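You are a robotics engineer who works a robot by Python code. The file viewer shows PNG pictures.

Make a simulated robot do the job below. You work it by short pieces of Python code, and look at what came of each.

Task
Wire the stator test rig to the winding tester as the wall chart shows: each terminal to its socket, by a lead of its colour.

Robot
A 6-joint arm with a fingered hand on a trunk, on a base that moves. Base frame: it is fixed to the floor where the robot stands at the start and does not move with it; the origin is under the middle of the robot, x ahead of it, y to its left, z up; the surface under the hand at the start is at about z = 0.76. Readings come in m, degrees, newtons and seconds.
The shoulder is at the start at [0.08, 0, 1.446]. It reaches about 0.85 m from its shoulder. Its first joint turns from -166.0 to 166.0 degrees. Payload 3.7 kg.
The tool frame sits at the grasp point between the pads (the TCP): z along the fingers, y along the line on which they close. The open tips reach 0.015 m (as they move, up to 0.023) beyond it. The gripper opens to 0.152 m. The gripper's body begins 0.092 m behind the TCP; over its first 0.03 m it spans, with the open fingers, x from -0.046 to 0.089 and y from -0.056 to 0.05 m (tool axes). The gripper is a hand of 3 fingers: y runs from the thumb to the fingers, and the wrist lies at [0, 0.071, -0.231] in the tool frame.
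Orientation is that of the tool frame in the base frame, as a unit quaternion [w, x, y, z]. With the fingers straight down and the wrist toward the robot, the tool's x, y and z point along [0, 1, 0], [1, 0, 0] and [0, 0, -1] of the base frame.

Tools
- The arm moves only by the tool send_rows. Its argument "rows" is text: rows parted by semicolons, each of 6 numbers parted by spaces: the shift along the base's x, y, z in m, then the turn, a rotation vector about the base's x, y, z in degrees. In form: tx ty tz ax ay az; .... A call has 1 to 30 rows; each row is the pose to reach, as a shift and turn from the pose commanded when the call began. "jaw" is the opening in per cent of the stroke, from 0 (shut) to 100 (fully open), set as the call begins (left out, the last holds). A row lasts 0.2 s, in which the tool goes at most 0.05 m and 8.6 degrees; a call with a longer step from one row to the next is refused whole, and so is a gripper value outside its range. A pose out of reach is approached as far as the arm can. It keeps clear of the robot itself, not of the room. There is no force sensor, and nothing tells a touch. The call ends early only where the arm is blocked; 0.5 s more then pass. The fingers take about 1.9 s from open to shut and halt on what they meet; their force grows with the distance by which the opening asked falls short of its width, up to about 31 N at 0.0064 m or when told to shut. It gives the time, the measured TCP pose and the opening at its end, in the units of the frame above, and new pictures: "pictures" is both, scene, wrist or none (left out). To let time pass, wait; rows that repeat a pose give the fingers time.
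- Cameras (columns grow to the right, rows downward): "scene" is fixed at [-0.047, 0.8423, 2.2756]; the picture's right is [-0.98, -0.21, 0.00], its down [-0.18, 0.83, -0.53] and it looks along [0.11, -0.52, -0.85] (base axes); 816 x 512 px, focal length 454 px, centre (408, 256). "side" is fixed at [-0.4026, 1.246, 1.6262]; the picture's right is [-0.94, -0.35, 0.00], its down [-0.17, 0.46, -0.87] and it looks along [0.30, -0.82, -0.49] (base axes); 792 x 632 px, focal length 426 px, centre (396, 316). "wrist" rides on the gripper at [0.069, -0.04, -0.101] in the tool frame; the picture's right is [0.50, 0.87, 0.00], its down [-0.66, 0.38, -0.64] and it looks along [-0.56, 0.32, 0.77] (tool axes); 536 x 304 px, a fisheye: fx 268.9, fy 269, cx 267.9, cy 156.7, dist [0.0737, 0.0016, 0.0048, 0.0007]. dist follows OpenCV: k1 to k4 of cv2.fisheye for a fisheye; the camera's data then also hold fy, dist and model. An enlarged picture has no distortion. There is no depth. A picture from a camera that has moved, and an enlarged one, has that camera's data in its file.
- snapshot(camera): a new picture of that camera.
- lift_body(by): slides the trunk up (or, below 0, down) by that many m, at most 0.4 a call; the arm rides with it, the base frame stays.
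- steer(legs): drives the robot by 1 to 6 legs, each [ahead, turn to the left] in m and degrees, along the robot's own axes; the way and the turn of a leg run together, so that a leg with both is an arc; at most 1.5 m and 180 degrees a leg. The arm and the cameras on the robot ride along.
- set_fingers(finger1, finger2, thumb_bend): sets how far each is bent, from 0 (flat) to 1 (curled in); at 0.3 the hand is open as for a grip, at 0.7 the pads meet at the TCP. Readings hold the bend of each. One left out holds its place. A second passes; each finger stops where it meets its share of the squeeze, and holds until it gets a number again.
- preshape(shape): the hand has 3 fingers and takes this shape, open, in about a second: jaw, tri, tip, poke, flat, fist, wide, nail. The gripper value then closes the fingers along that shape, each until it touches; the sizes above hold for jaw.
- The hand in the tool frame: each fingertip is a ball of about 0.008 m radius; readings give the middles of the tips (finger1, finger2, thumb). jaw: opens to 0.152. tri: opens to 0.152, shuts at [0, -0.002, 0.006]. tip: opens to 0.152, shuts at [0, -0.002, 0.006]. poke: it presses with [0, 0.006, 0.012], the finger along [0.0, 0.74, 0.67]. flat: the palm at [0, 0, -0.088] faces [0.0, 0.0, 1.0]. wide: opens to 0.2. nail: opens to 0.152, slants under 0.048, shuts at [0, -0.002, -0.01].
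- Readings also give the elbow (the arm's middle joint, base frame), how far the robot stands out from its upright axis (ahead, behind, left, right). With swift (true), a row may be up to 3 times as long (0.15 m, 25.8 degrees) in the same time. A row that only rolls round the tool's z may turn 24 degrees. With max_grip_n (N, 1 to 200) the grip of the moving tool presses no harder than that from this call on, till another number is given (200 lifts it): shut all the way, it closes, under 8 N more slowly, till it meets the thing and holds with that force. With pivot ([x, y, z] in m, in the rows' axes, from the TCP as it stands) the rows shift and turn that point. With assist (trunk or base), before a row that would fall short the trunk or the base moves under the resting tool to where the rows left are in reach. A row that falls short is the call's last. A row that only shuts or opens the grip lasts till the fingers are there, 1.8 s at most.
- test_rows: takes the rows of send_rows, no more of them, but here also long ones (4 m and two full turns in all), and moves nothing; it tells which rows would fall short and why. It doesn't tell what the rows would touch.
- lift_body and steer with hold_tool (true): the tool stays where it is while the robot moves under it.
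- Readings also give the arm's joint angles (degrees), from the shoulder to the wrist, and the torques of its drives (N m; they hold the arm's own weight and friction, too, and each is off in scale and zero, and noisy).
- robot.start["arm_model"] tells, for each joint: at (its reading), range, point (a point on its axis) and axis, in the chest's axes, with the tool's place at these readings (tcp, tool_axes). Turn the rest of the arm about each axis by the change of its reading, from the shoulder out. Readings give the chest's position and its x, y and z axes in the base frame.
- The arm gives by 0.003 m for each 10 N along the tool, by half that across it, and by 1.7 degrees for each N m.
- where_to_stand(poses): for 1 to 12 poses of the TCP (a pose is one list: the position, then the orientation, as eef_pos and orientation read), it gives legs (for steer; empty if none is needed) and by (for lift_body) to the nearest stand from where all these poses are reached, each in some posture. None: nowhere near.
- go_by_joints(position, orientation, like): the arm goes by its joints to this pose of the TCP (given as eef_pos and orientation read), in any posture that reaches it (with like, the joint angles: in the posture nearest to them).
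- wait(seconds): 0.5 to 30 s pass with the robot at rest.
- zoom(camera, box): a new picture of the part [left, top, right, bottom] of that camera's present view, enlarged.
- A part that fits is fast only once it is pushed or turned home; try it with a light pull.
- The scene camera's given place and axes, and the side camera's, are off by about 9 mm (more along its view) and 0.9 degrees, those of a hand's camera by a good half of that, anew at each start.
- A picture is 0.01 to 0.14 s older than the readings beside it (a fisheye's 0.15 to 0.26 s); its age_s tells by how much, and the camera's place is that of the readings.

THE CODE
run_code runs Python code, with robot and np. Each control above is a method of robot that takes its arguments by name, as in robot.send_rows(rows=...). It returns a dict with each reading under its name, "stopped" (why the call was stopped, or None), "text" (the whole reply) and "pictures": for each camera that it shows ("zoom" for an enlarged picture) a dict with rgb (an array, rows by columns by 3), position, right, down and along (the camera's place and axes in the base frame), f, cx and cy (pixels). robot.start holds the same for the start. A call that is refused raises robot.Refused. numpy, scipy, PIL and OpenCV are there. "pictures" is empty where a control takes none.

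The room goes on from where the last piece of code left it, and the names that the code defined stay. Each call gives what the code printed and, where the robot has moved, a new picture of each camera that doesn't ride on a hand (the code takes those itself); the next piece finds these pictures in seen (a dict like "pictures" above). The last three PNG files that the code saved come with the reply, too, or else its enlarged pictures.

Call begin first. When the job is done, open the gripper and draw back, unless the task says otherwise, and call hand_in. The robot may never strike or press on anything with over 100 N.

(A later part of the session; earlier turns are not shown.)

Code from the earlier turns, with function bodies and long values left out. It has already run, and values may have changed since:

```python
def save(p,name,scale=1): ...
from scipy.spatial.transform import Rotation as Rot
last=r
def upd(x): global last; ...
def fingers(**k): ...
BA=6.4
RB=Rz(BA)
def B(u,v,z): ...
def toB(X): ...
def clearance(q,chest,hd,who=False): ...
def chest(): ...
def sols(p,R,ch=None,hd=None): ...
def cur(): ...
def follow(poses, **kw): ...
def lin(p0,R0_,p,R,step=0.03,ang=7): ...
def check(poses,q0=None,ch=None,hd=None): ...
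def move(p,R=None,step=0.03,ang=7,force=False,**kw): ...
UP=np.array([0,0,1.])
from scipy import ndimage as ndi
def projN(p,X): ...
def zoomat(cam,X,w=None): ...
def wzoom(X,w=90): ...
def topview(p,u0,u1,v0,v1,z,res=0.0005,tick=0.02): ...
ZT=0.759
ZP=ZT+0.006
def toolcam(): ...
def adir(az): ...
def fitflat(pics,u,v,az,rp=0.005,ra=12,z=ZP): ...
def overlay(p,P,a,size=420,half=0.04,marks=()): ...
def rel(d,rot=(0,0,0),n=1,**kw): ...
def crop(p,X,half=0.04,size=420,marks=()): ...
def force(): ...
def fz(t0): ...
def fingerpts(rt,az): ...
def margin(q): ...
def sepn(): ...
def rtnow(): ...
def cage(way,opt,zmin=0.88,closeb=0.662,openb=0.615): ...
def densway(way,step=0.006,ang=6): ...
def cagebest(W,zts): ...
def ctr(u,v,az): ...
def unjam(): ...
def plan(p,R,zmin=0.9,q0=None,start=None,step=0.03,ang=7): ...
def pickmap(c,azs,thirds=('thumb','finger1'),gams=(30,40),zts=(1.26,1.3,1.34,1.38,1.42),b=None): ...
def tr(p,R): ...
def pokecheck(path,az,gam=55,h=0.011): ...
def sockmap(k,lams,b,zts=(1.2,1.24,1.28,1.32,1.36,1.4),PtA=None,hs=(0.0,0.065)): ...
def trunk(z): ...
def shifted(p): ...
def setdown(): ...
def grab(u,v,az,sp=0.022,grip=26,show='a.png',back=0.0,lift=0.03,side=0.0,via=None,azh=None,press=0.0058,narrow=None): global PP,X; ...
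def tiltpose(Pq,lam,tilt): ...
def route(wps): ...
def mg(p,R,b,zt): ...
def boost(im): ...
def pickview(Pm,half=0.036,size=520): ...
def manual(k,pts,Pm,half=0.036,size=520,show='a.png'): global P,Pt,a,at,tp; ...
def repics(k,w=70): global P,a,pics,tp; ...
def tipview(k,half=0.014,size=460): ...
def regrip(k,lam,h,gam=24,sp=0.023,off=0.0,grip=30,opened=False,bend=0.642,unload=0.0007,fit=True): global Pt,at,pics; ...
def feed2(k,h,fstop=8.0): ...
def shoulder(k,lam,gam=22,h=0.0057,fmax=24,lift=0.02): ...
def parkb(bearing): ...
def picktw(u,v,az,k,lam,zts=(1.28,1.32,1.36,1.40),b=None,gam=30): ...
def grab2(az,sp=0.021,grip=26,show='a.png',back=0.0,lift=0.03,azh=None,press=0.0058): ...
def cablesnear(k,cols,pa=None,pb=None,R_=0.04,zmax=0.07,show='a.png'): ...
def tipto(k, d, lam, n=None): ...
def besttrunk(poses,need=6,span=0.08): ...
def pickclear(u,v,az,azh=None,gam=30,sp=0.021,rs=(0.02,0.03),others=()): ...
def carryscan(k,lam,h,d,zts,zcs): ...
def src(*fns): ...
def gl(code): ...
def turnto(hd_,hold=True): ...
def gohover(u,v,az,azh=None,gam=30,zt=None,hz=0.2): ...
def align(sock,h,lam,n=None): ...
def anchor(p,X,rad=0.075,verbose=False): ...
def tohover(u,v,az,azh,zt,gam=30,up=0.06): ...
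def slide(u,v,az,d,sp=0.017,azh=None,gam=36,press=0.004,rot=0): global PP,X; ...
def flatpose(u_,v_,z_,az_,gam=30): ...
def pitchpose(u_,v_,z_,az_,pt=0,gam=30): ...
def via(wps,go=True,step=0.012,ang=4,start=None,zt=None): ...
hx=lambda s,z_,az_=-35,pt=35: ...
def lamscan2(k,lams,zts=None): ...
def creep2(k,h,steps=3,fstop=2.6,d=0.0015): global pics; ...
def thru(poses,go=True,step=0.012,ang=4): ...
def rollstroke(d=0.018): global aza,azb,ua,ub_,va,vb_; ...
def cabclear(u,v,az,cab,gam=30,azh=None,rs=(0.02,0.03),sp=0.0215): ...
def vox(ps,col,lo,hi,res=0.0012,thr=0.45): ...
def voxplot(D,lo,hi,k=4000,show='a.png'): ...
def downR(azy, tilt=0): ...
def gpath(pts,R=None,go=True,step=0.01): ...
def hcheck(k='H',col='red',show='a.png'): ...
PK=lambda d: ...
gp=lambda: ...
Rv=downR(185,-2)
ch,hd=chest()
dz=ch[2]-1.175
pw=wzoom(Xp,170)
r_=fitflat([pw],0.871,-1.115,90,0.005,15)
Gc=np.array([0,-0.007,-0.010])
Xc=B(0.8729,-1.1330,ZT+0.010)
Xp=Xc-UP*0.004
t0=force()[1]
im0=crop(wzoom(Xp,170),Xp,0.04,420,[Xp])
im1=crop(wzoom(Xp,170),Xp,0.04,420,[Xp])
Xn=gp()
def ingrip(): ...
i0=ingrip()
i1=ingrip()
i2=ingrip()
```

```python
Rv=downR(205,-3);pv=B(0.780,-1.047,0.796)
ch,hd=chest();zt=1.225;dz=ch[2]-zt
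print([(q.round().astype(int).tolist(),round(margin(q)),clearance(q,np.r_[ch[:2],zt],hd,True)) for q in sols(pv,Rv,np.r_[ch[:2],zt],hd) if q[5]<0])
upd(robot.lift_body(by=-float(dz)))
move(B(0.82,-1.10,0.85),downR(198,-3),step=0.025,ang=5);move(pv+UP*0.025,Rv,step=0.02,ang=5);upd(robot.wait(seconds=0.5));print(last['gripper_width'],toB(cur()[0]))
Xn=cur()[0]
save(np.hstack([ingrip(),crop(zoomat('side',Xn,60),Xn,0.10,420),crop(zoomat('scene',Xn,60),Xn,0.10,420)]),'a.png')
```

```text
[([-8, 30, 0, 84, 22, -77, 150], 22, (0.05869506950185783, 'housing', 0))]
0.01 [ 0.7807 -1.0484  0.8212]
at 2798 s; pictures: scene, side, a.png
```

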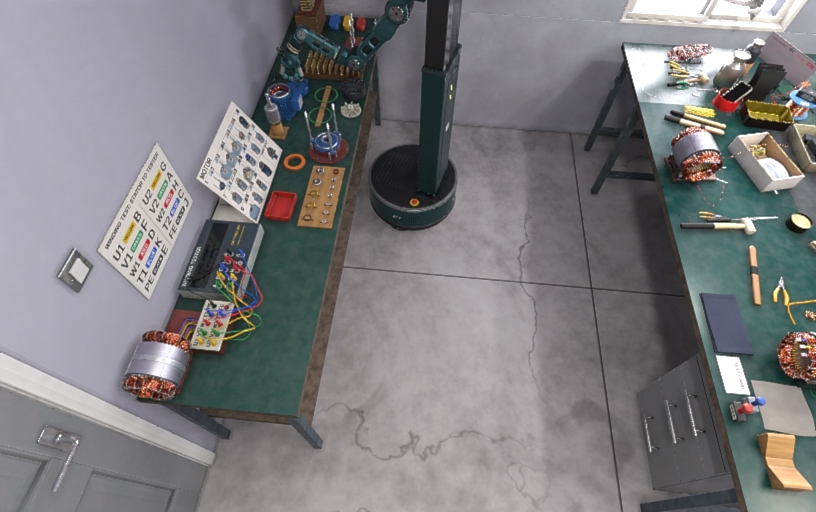

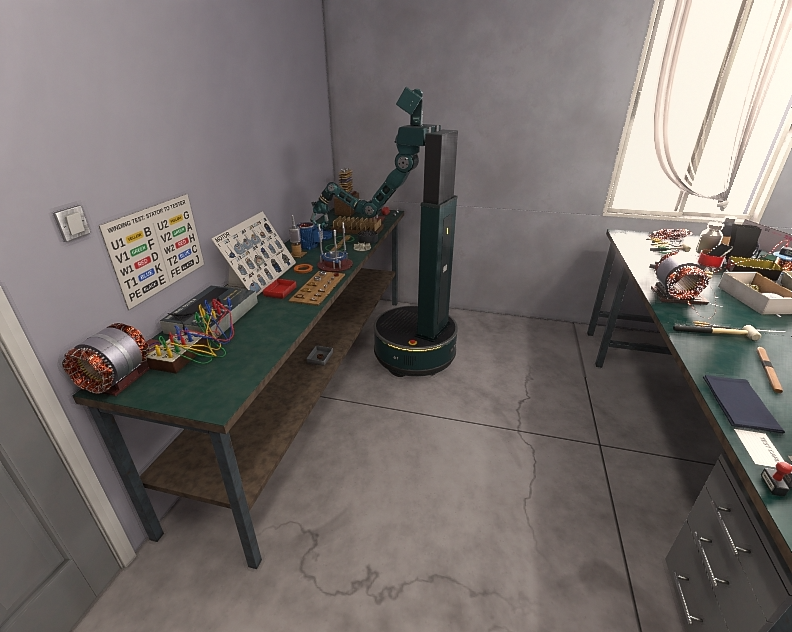

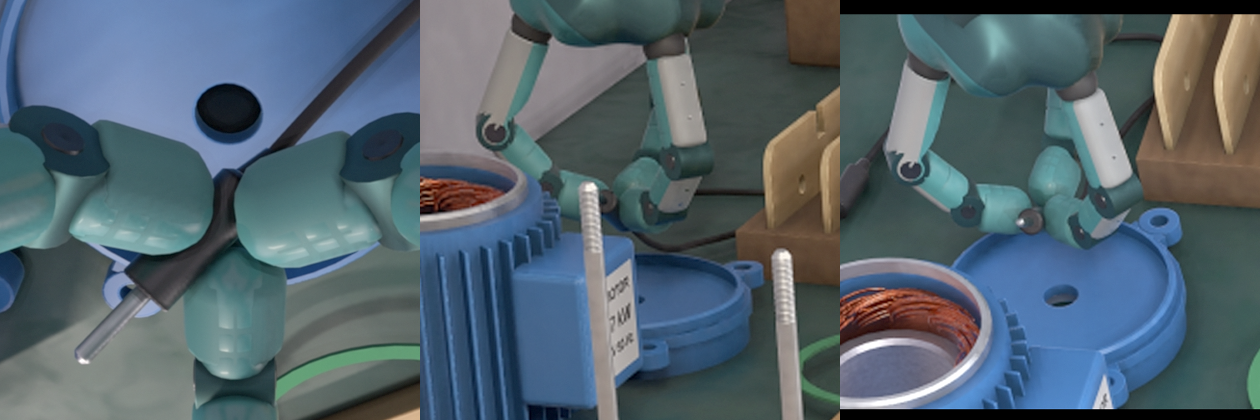

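```python
t0=force()[1]
rel(B(0.793,-1.036,0.808)-cur()[0],n=3);upd(robot.wait(seconds=0.5));print(fz(t0))
for i in range(4):
    rel(UP*-0.003);upd(robot.wait(seconds=0.5));F=fz(t0);print(round(cur()[0][2],4),round(F,1),last['gripper_width'])
    if F>2: break
rel([0,0,0],jaw=18);upd(robot.wait(seconds=0.7))
rel(UP*0.05,n=5);move(B(0.82,-1.11,0.875),downR(200,-5),step=0.02,ang=4);upd(robot.wait(seconds=0.5))
Xn=B(0.81,-1.12,0.775);pw=wzoom(Xn,230)
save(np.hstack([crop(pw,Xn,0.09,520),crop(zoomat('side',Xn,60),Xn,0.12,520),crop(zoomat('scene',Xn,60),Xn,0.12,520)]),'a.png')
```

```text
0.6722477465432777
0.8031 0.3 0.0085
0.8009 0.6 0.0086
0.7975 0.4 0.0086
0.7925 0.5 0.0082
at 2811 s; pictures: scene, side, a.png
```

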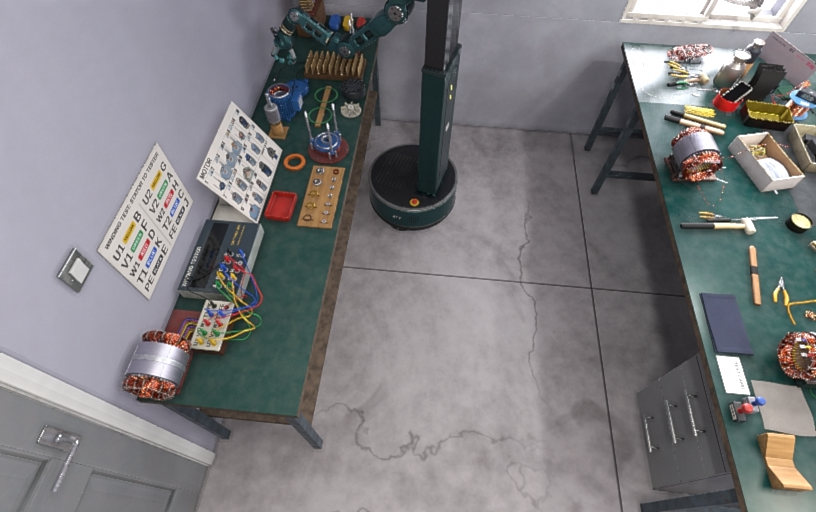

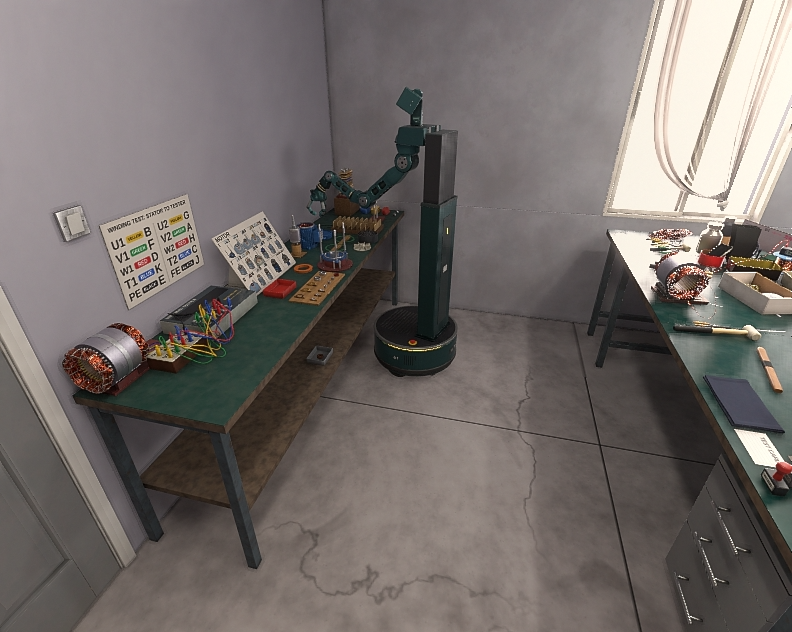

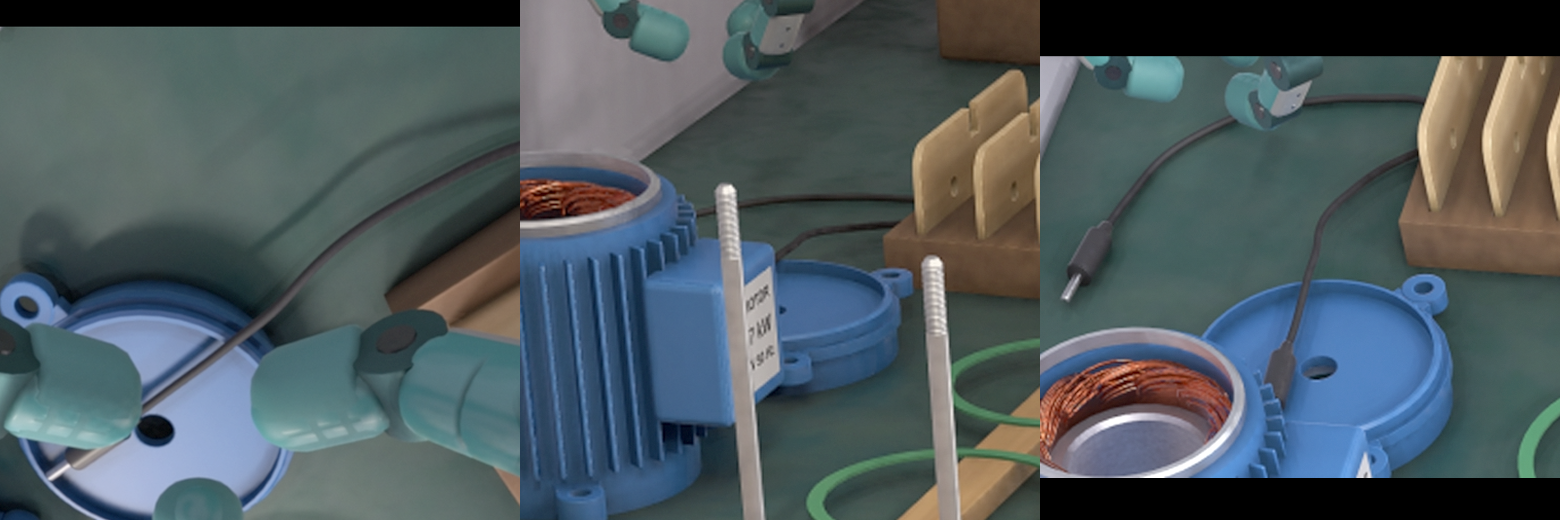

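```python
pw1=pw
upd(robot.lift_body(by=0.04))
move(B(0.80,-1.27,0.93),downR(185,-8),step=0.02,ang=4);upd(robot.wait(seconds=0.5));print(last['joint angles'])
Xn=B(0.80,-1.22,0.775);pw2=wzoom(Xn,300)
save(pw2['rgb'],'a.png');save(topview(pw2,0.68,0.96,-1.38,-1.0,0.775,0.0005),'b.png')
```

```text
[14.2, 45.1, 0.0, 74.6, 25.7, -78.7, 149.9]
at 2814 s; pictures: scene, side, a.png, b.png
```

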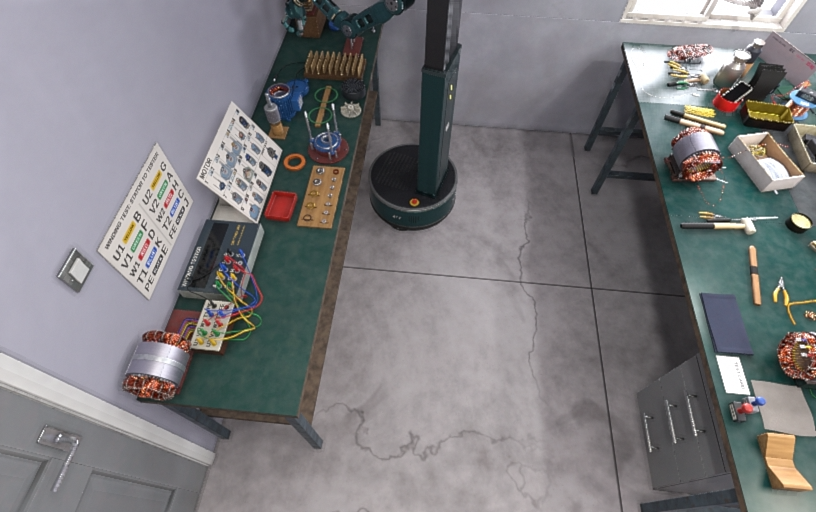

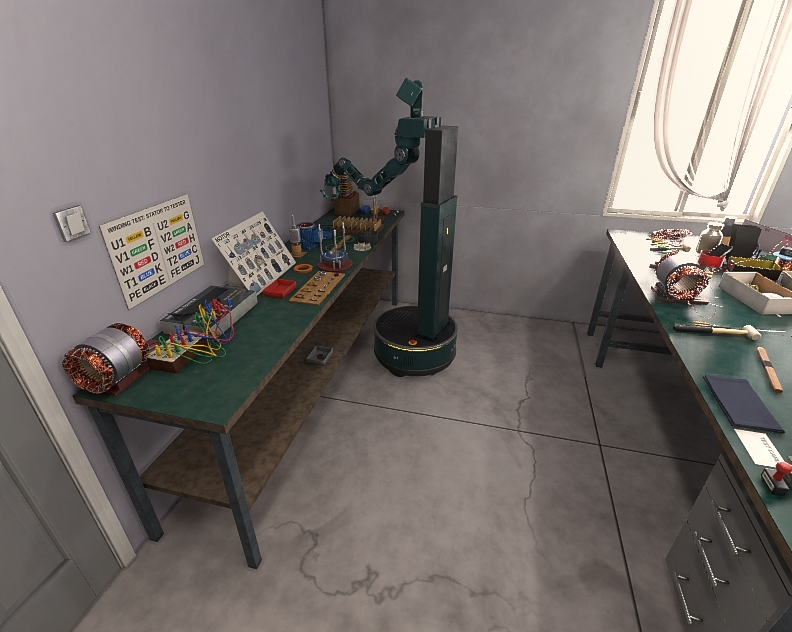

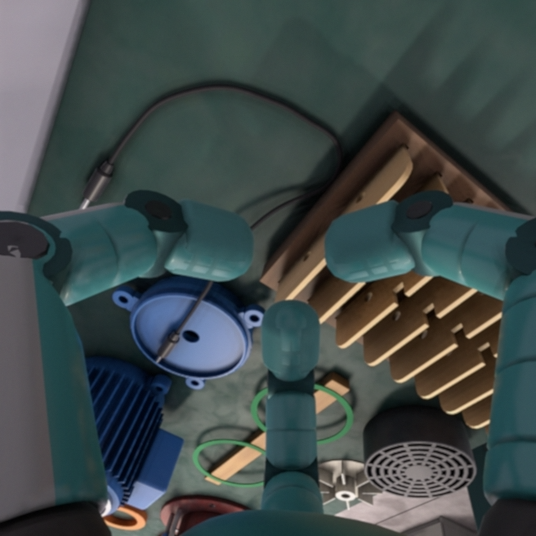

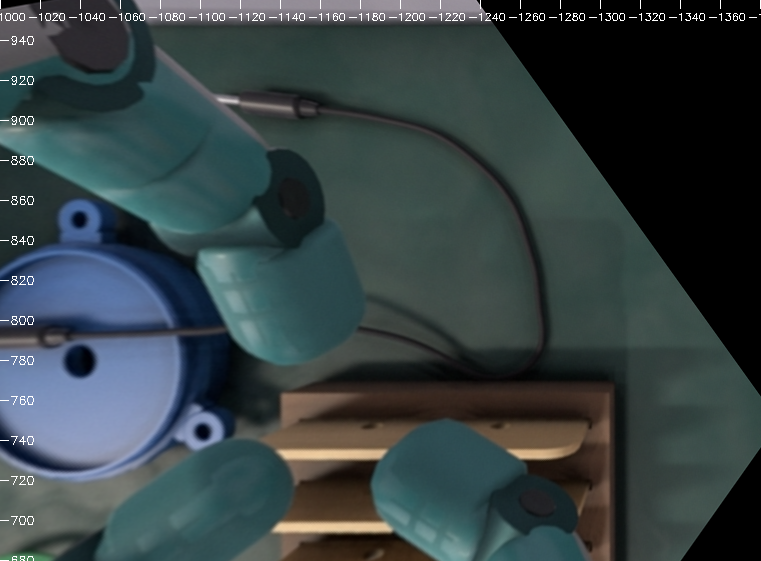

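```python
def darkline(p,v_,z_,u0=0.775,u1=0.83):
    us=np.arange(u0,u1,0.0004);W=np.array([B(u,v_,z_) for u in us]);g=p['rgb'].astype(float);f=ndi.gaussian_filter(g[...,1]-0.7*g[...,0],1.0)
    val=ndi.map_coordinates(f,projN(p,W)[:,::-1].T,order=1);return us[np.argmin(val)]
psc=zoomat('scene',B(0.8,-1.14,0.78),60)
for v_ in (-1.12,-1.135,-1.15,-1.165):
    print(v_,[(z_,round(darkline(pw1,v_,z_),4),round(darkline(psc,v_,z_),4)) for z_ in (0.775,0.785,0.795,0.805)])
def farclear(p,R,rs):
    out=[]
    for nm,r_,a_ in zip(('f1','f2','th'),rs,(30,150,270)):
        P_,rr=fingerpts(r_,a_);Wb=(p+P_@R.T)@RB;res=[]
        bx=lambda lo,hi:float((np.linalg.norm(np.maximum(0,np.maximum(np.array(lo)-Wb,Wb-np.array(hi))),axis=1)-rr).min())
        cy=lambda c,r0,zt:float((np.hypot(np.maximum(0,np.hypot(Wb[:,0]-c[0],Wb[:,1]-c[1])-r0),np.maximum(0,Wb[:,2]-zt))-rr).min())
        res=[(bx([0.46,-1.31,0.7],[0.768,-1.14,0.786]),'base'),(bx([0.47,-1.295,0.7],[0.757,-1.15,0.83]),'plates'),(cy((0.779,-1.046),0.059,0.791),'cap'),(cy((0.745,-1.104),0.012,0.791),'lug')]
        d,n=min(res);out.append((nm,round(d*1000,1),n))
    return out
ch,hd=chest()
for v_ in (-1.13,-1.14):
  for azy,rs,G_ in ((240,(0.021,0.012,0.021),None),(185,(0.011,0.011,0.024),None)):
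    for tilt in (0,10):
        R=Rot.from_rotvec(np.radians(tilt)*RB[:,1]).as_matrix()@downR(azy,0)
        off=0.012-0.012 if azy==240 else 0.0065
        p=B(0.798,v_,0.79)-R@np.array([0,0,0.006])-RB[:,0]*off
        print(v_,azy,tilt,farclear(p,R,rs),[[round(margin(q)) for q in sols(p,R,np.r_[ch[:2],zt],hd) if q[5]<0] for zt in (1.2,1.25)])
```

```text
-1.12 [(0.775, np.float64(0.7946), np.float64(0.805)), (0.785, np.float64(0.7982), np.float64(0.8006)), (0.795, np.float64(0.8014), np.float64(0.7958)), (0.805, np.float64(0.8054), np.float64(0.7874))]
-1.135 [(0.775, np.float64(0.7978), np.float64(0.8062)), (0.785, np.float64(0.801), np.float64(0.8006)), (0.795, np.float64(0.8046), np.float64(0.7926)), (0.805, np.float64(0.8082), np.float64(0.7798))]
-1.15 [(0.775, np.float64(0.799), np.float64(0.8058)), (0.785, np.float64(0.7766), np.float64(0.7966)), (0.795, np.float64(0.7814), np.float64(0.7842)), (0.805, np.float64(0.785), np.float64(0.775))]
-1.165 [(0.775, np.float64(0.775), np.float64(0.8026)), (0.785, np.float64(0.7766), np.float64(0.7882)), (0.795, np.float64(0.7818), np.float64(0.775)), (0.805, np.float64(0.7782), np.float64(0.775))]
-1.13 240 0 [('f1', 33.0, 'base'), ('f2', 7.5, 'base'), ('th', 0.6, 'cap')] [[21], [27]]
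-1.13 240 10 [('f1', 32.8, 'base'), ('f2', 8.9, 'base'), ('th', 0.4, 'cap')] [[9], []]
-1.13 185 0 [('f1', 5.8, 'plates'), ('f2', 1.8, 'cap'), ('th', 22.2, 'cap')] [[9], [11]]
-1.13 185 10 [('f1', 8.3, 'base'), ('f2', 2.3, 'cap'), ('th', 22.1, 'cap')] [[8], [10]]
-1.14 240 0 [('f1', 33.0, 'base'), ('f2', -0.7, 'plates'), ('th', 9.4, 'cap')] [[21], [25]]
-1.14 240 10 [('f1', 32.8, 'base'), ('f2', 4.1, 'plates'), ('th', 9.3, 'cap')] [[4], []]
-1.14 185 0 [('f1', 5.8, 'plates'), ('f2', 10.0, 'base'), ('th', 31.2, 'cap')] [[10], [12]]
-1.14 185 10 [('f1', 8.3, 'base'), ('f2', 10.6, 'base'), ('th', 31.1, 'cap')] [[9], [11]]
at 2814 s; pictures: 6464_zoom.png
```

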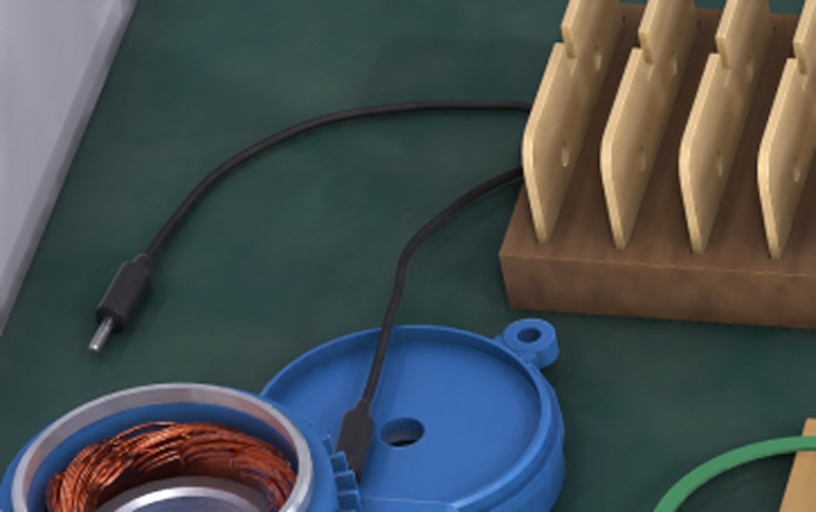

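```python
upd(robot.preshape(shape='tip'));fingers(finger1=0.685,finger2=0.685,thumb_bend=0.62);print(last['fingertips'])
Rv=Rot.from_rotvec(np.radians(4)*RB[:,1]).as_matrix()@downR(187,0);Gc=np.array([0,-0.0075,0.0065]);Xc=B(0.8015,-1.143,0.784)
ch,hd=chest();zt=1.225;dz=ch[2]-zt
print(farclear(Xc-Rv@Gc,Rv,rtnow()),[[(round(margin(q)),clearance(q,np.r_[ch[:2],zt],hd,True)) for q in sols(Xc+UP*d_-Rv@Gc,Rv,np.r_[ch[:2],zt],hd) if q[5]<0] for d_ in (0,0.03,0.06)])
upd(robot.lift_body(by=-float(dz)))
move(Xc+UP*0.07+B(0.01,0,0)-Rv@Gc,Rv,step=0.02,ang=4);move(Xc+UP*0.022-Rv@Gc,Rv,step=0.012);upd(robot.wait(seconds=0.5));print(toB(gp()-Xc)*1000)
save(np.hstack([crop(wzoom(Xc,200),Xc,0.055,500,[Xc]),crop(zoomat('side',Xc,50),Xc+UP*0.02,0.08,500,[Xc]),crop(zoomat('scene',Xc,50),Xc+UP*0.02,0.08,500,[Xc])]),'a.png')
```

```text
[[0.0603, 0.0348, 0.0107], [-0.0592, 0.034, 0.0112], [0.0002, -0.0657, 0.0108]]
[('f1', -8.0, 'base'), ('f2', -10.0, 'cap'), ('th', 53.8, 'cap')] [[(14, (0.025804036753047037, 'rack', 0))], [(12, (0.05469429150309193, 'rack', 0))], [(11, (0.07901036716248157, 'wall', 1))]]
[ 1.5387  1.0468 22.6123]
at 2821 s; pictures: scene, side, a.png
```

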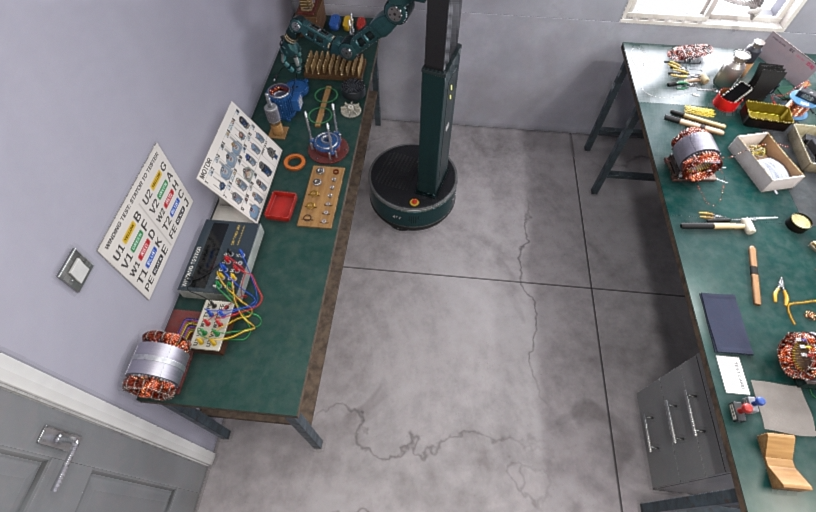

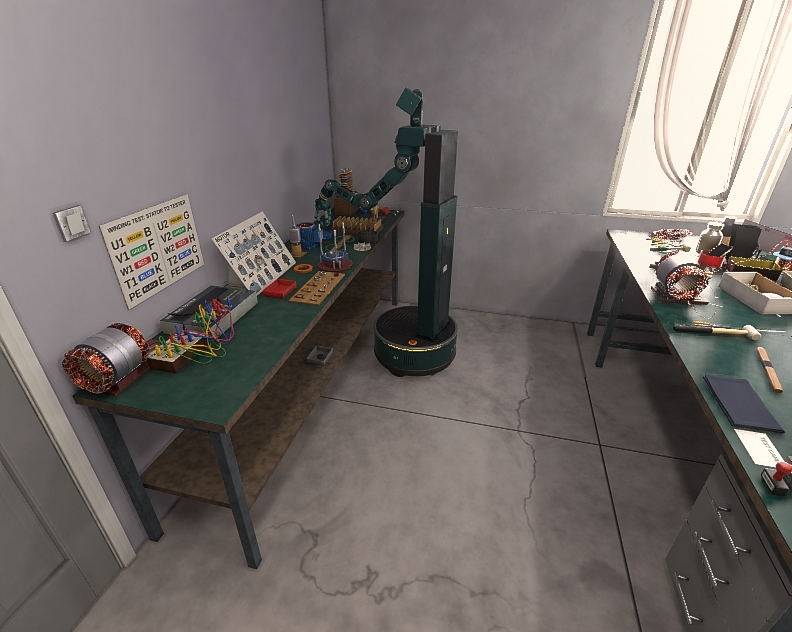

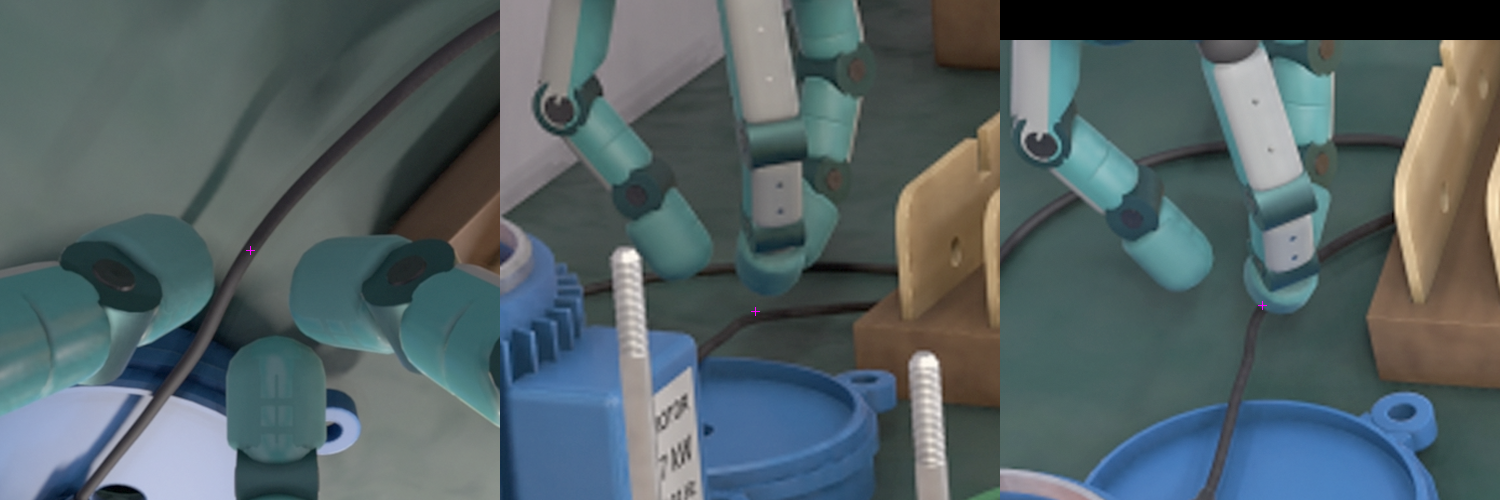

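```python
print(farclear(Xc-Rv@Gc,Rv,rtnow()));t0=force()[1]
rel(Xc+B(-0.001,0,0.008)-gp(),n=3);upd(robot.wait(seconds=0.5));rel(Xc+B(-0.001,0,-0.003)-gp(),n=3);upd(robot.wait(seconds=0.5));print(toB(gp()-Xc)*1000,fz(t0))
tri=lambda X_:np.hstack([crop(wzoom(X_,200),X_,0.045,400,[X_]),crop(zoomat('side',X_,50),X_+UP*0.01,0.055,400,[X_]),crop(zoomat('scene',X_,50),X_+UP*0.01,0.055,400,[X_])])
im0=tri(Xc)
rel([0,0,0],max_grip_n=12)
fingers(finger1=0.72,finger2=0.72,thumb_bend=0.72);upd(robot.wait(seconds=1));print(last['bend'],last['fingertips'])
save(np.vstack([im0,tri(Xc)]),'a.png')
```

```text
[('f1', 9.3, 'base'), ('f2', 8.6, 'base'), ('th', 34.6, 'cap')]
[ 0.2438  0.356  -2.2478] 0.24587640120630955
[0.7, 0.7, 0.69] [[0.0061, 0.0037, 0.0051], [-0.0069, 0.0041, 0.0058], [0.0005, -0.0106, 0.0072]]
at 2827 s; pictures: scene, side, a.png
```

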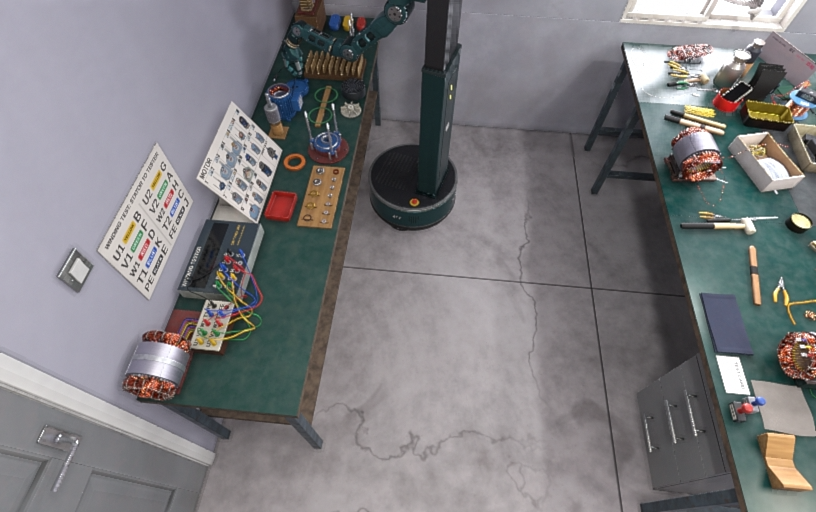

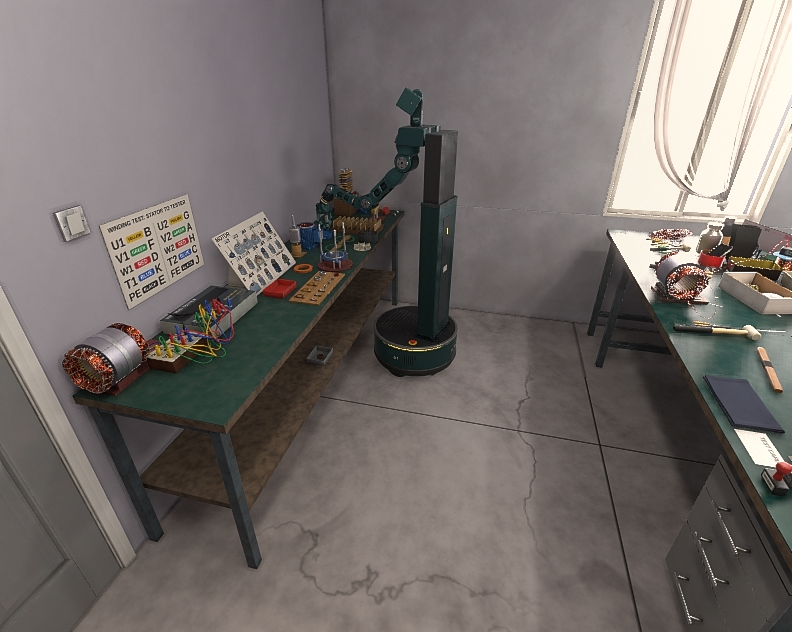

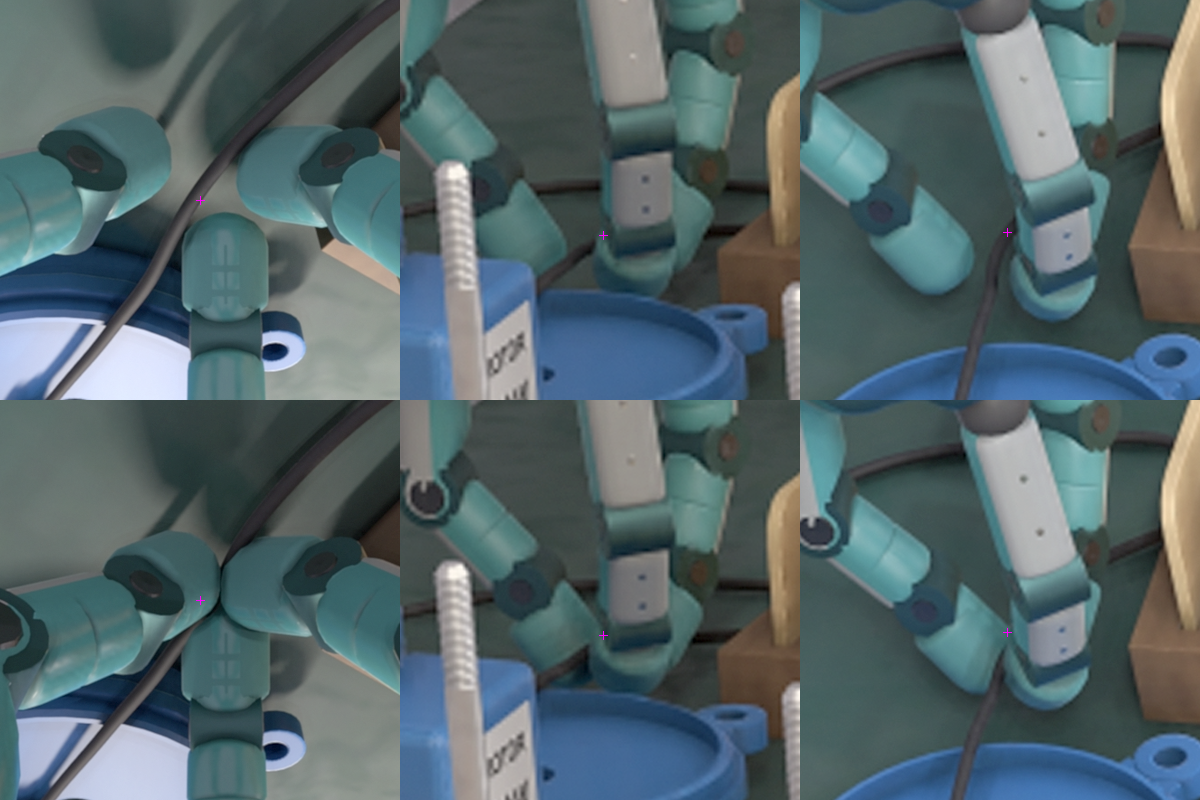

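```python
fingers(finger1=0.685,finger2=0.685,thumb_bend=0.62);upd(robot.wait(seconds=0.5))
X2=Xc+B(0.002,0,-0.0085);print(farclear(X2-Rv@Gc,Rv,rtnow()))
rel(B(0,0,-0.0035),n=2);upd(robot.wait(seconds=0.5));rel(X2-gp(),n=2);upd(robot.wait(seconds=0.5));print(toB(gp()-Xc)*1000,fz(t0))
im0=tri(Xc)
fingers(finger1=0.72,finger2=0.72,thumb_bend=0.72);upd(robot.wait(seconds=1));print(last['bend'],last['fingertips'])
save(np.vstack([im0,tri(Xc)]),'a.png')
```

```text
[('f1', 11.0, 'base'), ('f2', 10.4, 'cap'), ('th', 35.7, 'cap')]
[ 2.9326  0.519  -8.6493] 0.828650873257994
[0.7, 0.7, 0.69] [[0.0076, 0.0045, 0.0049], [-0.0073, 0.0037, 0.0057], [0.0001, -0.0086, 0.0046]]
at 2833 s; pictures: scene, side, a.png
```

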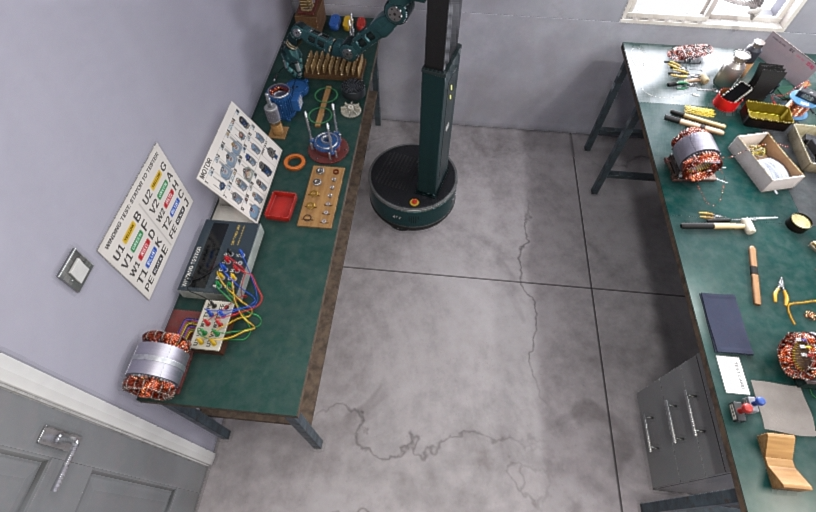

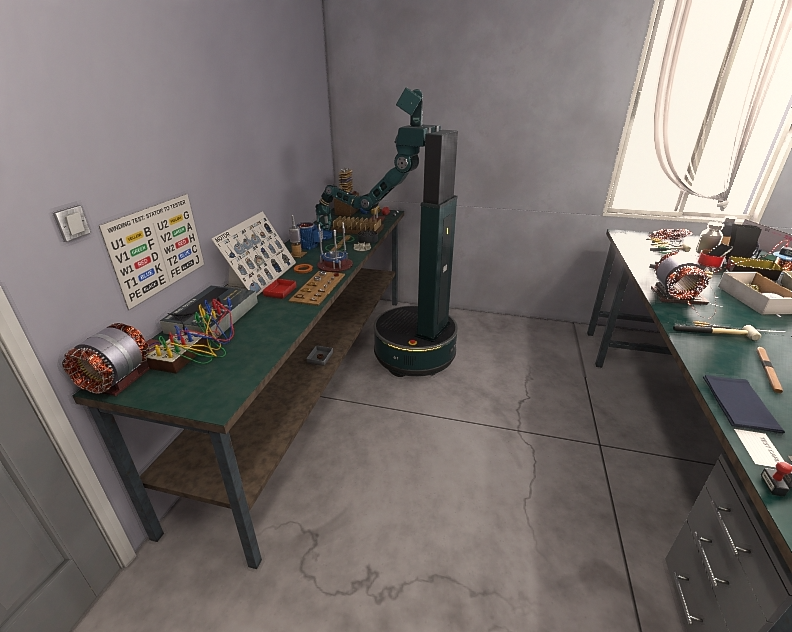

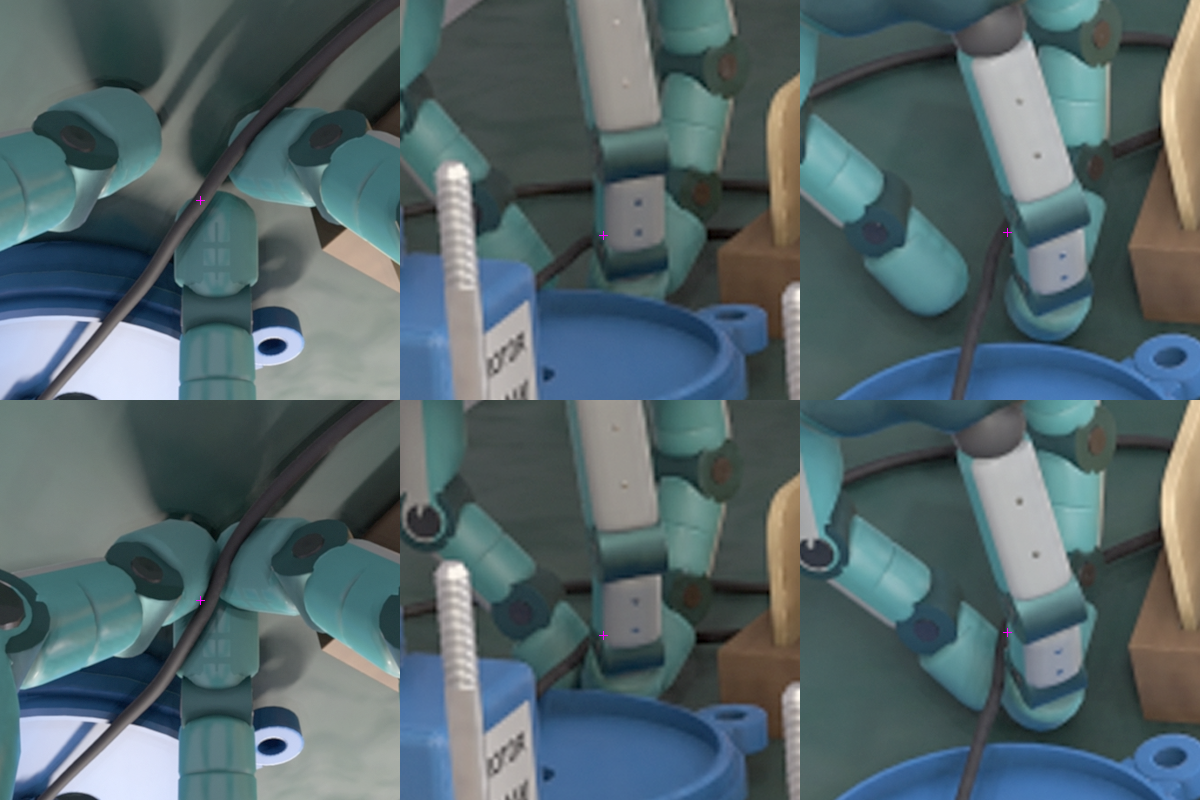

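```python
Gc=np.array([0,-0.003,0.003])
gpath([(0.808,-1.138,0.80),(0.81,-1.12,0.845),(0.81,-1.09,0.88)],R=downR(195,-5),step=0.01)
i0=ingrip()
upd(robot.lift_body(by=0.09));upd(robot.wait(seconds=0.5));print(last['bend'],last['fingertips'],toB(cur()[0]))
Xn=B(0.83,-1.12,0.88)
save(np.hstack([i0,ingrip(),crop(zoomat('side',Xn,80),Xn,0.18,420),crop(zoomat('scene',Xn,80),Xn,0.18,420)]),'a.png')
```

```text
{'ok': np.True_, 'margin': np.float64(12.9), 'clear': (0.023920647006420943, 'rack', 0), 'jump': 3, 'q': array([ -4.6,  38.7,   0. ,  86.9,  18.1, -84. , 159.1])}
[0.7, 0.7, 0.69] [ 0.805  -1.0926  0.8814]
[0.7, 0.7, 0.69] [[0.0076, 0.0045, 0.0049], [-0.0073, 0.0037, 0.0057], [0.0001, -0.0086, 0.0046]] [ 0.8047 -1.0923  0.97  ]
at 2839 s; pictures: scene, side, a.png
```

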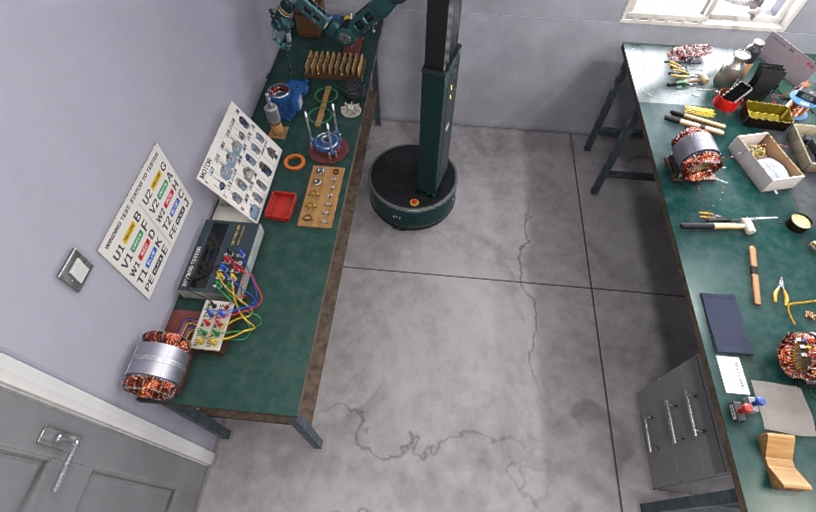

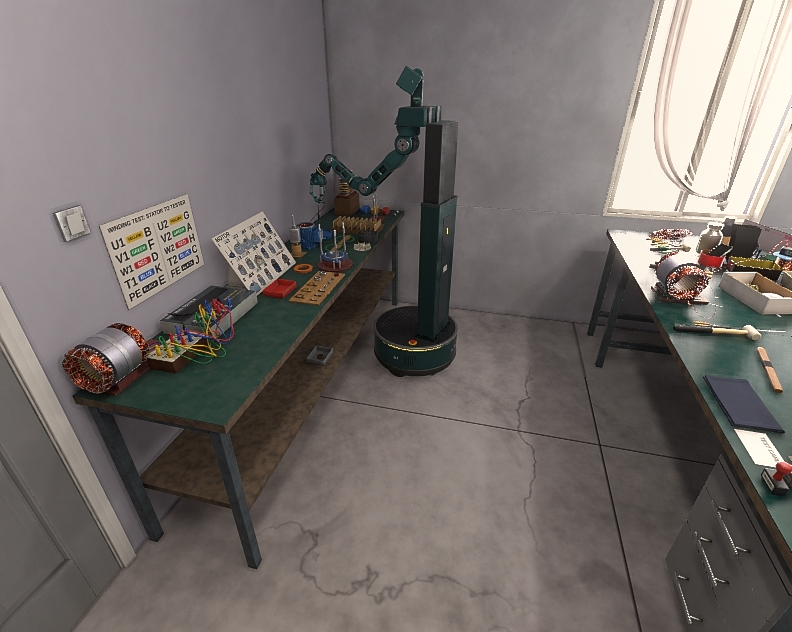

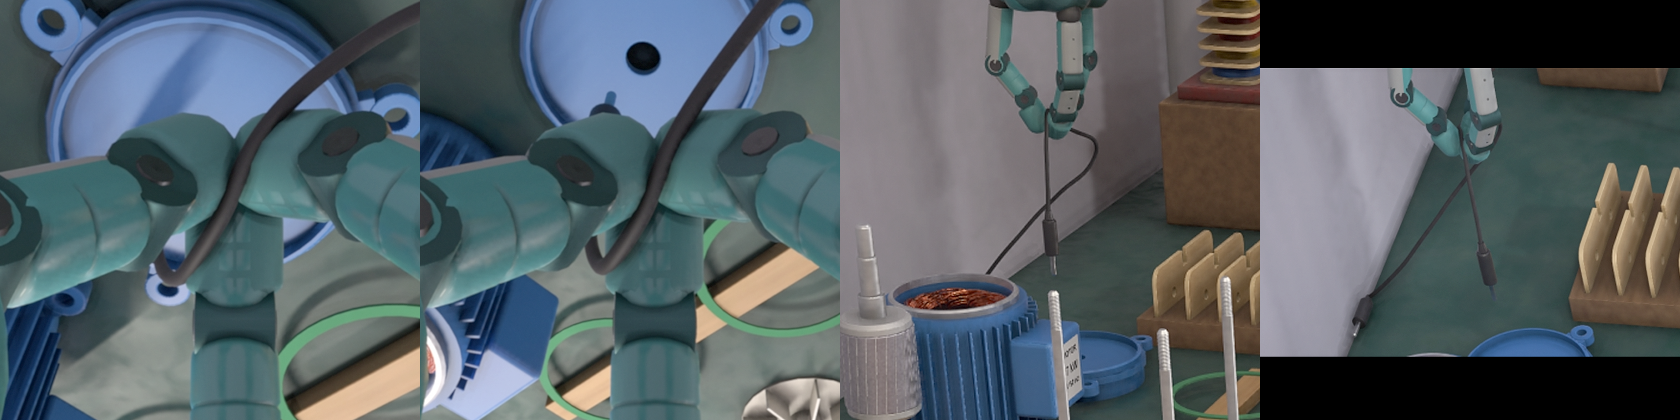

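```python
gpath([(0.85,-1.15,0.99)],R=downR(195,-22),step=0.015)
upd(robot.lift_body(by=float(1.47-chest()[0][2])));upd(robot.wait(seconds=0.5));print(toB(cur()[0]),chest()[0][2])
gpath([(0.85,-1.15,1.22)],R=downR(195,-35),step=0.015)
for z_,tl in ((1.36,-45),(1.43,-50),(1.43,-60)):
    print(z_,tl);gpath([(0.83,-1.13,1.28),(0.74,-1.08,z_)],R=downR(195,tl),go=False)
Xn=B(0.85,-1.15,1.0)
save(np.hstack([ingrip(),crop(zoomat('side',Xn,110),Xn,0.28,420),crop(zoomat('scene',Xn-UP*0.1,80),Xn-UP*0.1,0.2,420)]),'a.png')
```

```text
{'ok': np.True_, 'margin': np.float64(14.3), 'clear': (0.0685494197999972, 'wall', 1), 'jump': 3, 'q': array([  4.8,  37.8,   0. ,  85.2,  33. , -69.6, 148.8])}
[0.7, 0.7, 0.69] [ 0.8468 -1.152   0.9948]
[ 0.8472 -1.1497  1.1496] 1.4697
{'ok': np.True_, 'margin': np.float64(21.0), 'clear': (0.07392398853705719, 'wall', 1), 'jump': 3, 'q': array([  7.7,  36.2,   0. ,  97.2,  40.2, -68.1, 151. ])}
[0.7, 0.7, 0.69] [ 0.8457 -1.151   1.221 ]
1.36 -45
{'ok': np.False_, 'margin': np.float64(-4.0), 'clear': (0.09980500116801873, 'wall', 1), 'jump': 2, 'q': array([  6.4,  36.8,   0. , 136.6,  36.8, -89.7, 176. ])}
1.43 -50
{'ok': np.False_, 'margin': np.float64(-10.3), 'clear': (0.101176475217589, 'wall', 1), 'jump': 3, 'q': array([  7.5,  46.6,   0. , 137.1,  38.1, -92.9, 182.3])}
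1.43 -60
{'ok': np.False_, 'margin': np.float64(-7.0), 'clear': (0.10389189971997582, 'wall', 1), 'jump': 3, 'q': array([  9.1,  38.1,   0. , 140.4,  39.9, -78.8, 179. ])}
at 2848 s; pictures: scene, side, a.png
```

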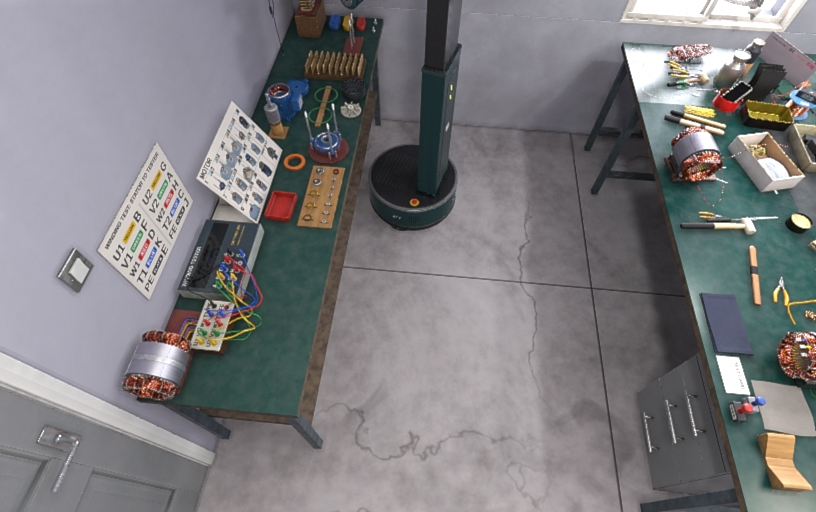

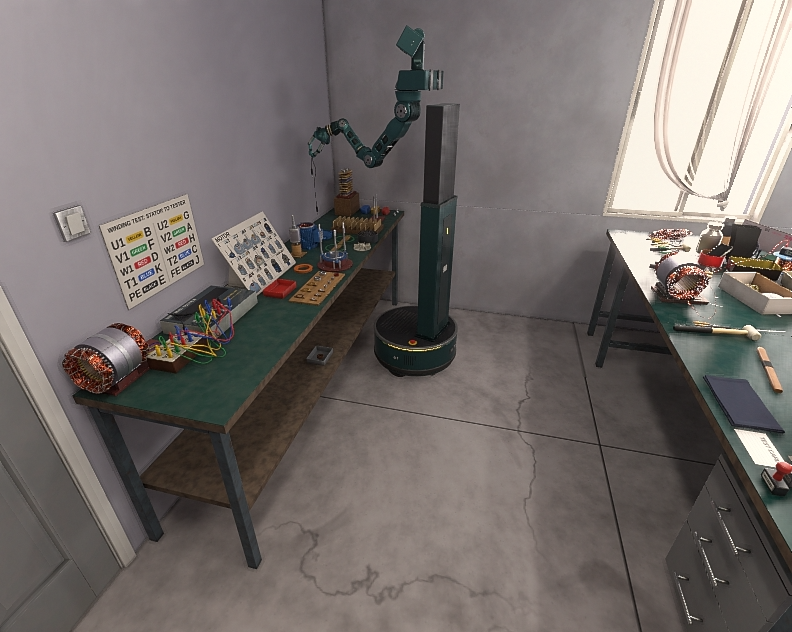

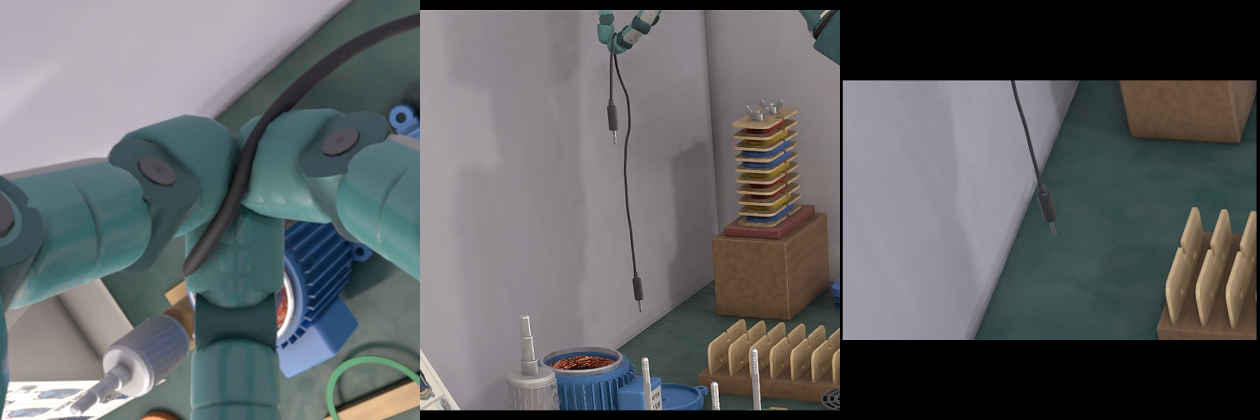

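```python
Rc=downR(212,-55)
gpath([(0.84,-1.13,1.30),(0.76,-1.05,1.42)],R=Rc,go=False)
for h_ in (0,30,60,90):
    print(h_,[(q.round().astype(int).tolist(),round(margin(q))) for q in sols(B(0.73,-1.02,1.42)-Rc@Gc,Rc,B(0.175,-1.002,1.47),h_+BA) if q[5]<0])
def gpath2(pts,go=True,step=0.015):
    p_,R_=cur();cc=[]
    for w,R in pts:
        pn=B(*w)-R@Gc;cc+=lin(p_,R_,pn,R,step,3);p_,R_=pn,R
    ck=check(cc);print(ck)
    if go:
        if not ck['ok']: raise Exception('gpath refused')
        follow(cc);upd(robot.wait(seconds=0.5));print(last['bend'],toB(cur()[0]))
gpath2([((0.84,-1.13,1.31),downR(205,-45)),((0.78,-1.08,1.40),Rc),((0.73,-1.02,1.42),Rc)],go=False)
```

```text
{'ok': np.True_, 'margin': np.float64(1.4), 'clear': (0.09667795749484466, 'wall', 1), 'jump': 4, 'q': array([ 10.3,  42.9,   0. , 126.3,  59.1, -79.3, 170.6])}
0 []
30 [([62, 43, 0, 127, 66, -80, 170], 2)]
60 [([94, 45, 0, 117, 68, -78, 163], 9)]
90 [([122, 49, 0, 107, 68, -75, 157], 15)]
{'ok': np.False_, 'margin': np.float64(-5.0), 'clear': (0.0962764095937071, 'wall', 1), 'jump': 3, 'q': array([  7.6,  41. ,   0. , 135.4,  55.5, -82.9, 177. ])}
at 2848 s; pictures: none, as the robot has not moved
```

```python
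for azy in (225,240,255):
  for tl in (-45,-60):
    Rc=downR(azy,tl)
    print(azy,tl,[[(q.round().astype(int).tolist(),round(margin(q))) for q in sols(B(0.73,-0.95,1.42)-Rc@Gc,Rc,B(0.175,-1.002,1.47),h_+BA) if q[5]<0] for h_ in (-15.6,90)])
```

```text
225 -45 [[], [([114, 56, 0, 100, 69, -86, 158], 14)]]
225 -60 [[([2, 38, 0, 131, 64, -75, 170], 2)], [([117, 47, 0, 103, 79, -72, 150], 22)]]
240 -45 [[([2, 52, 0, 114, 76, -92, 167], 5)], [([116, 62, 0, 83, 84, -92, 145], 23)]]
240 -60 [[([5, 42, 0, 117, 85, -77, 159], 13)], [([118, 54, 0, 85, 95, -81, 139], 33)]]
255 -45 [[([2, 56, 0, 99, 91, -96, 155], 17)], [([115, 70, 0, 61, 93, -101, 131], 14)]]
255 -60 [[([5, 48, 0, 100, 100, -84, 148], 24)], [([118, 64, 0, 61, 105, -94, 127], 21)]]
at 2848 s; pictures: none, as the robot has not moved
```

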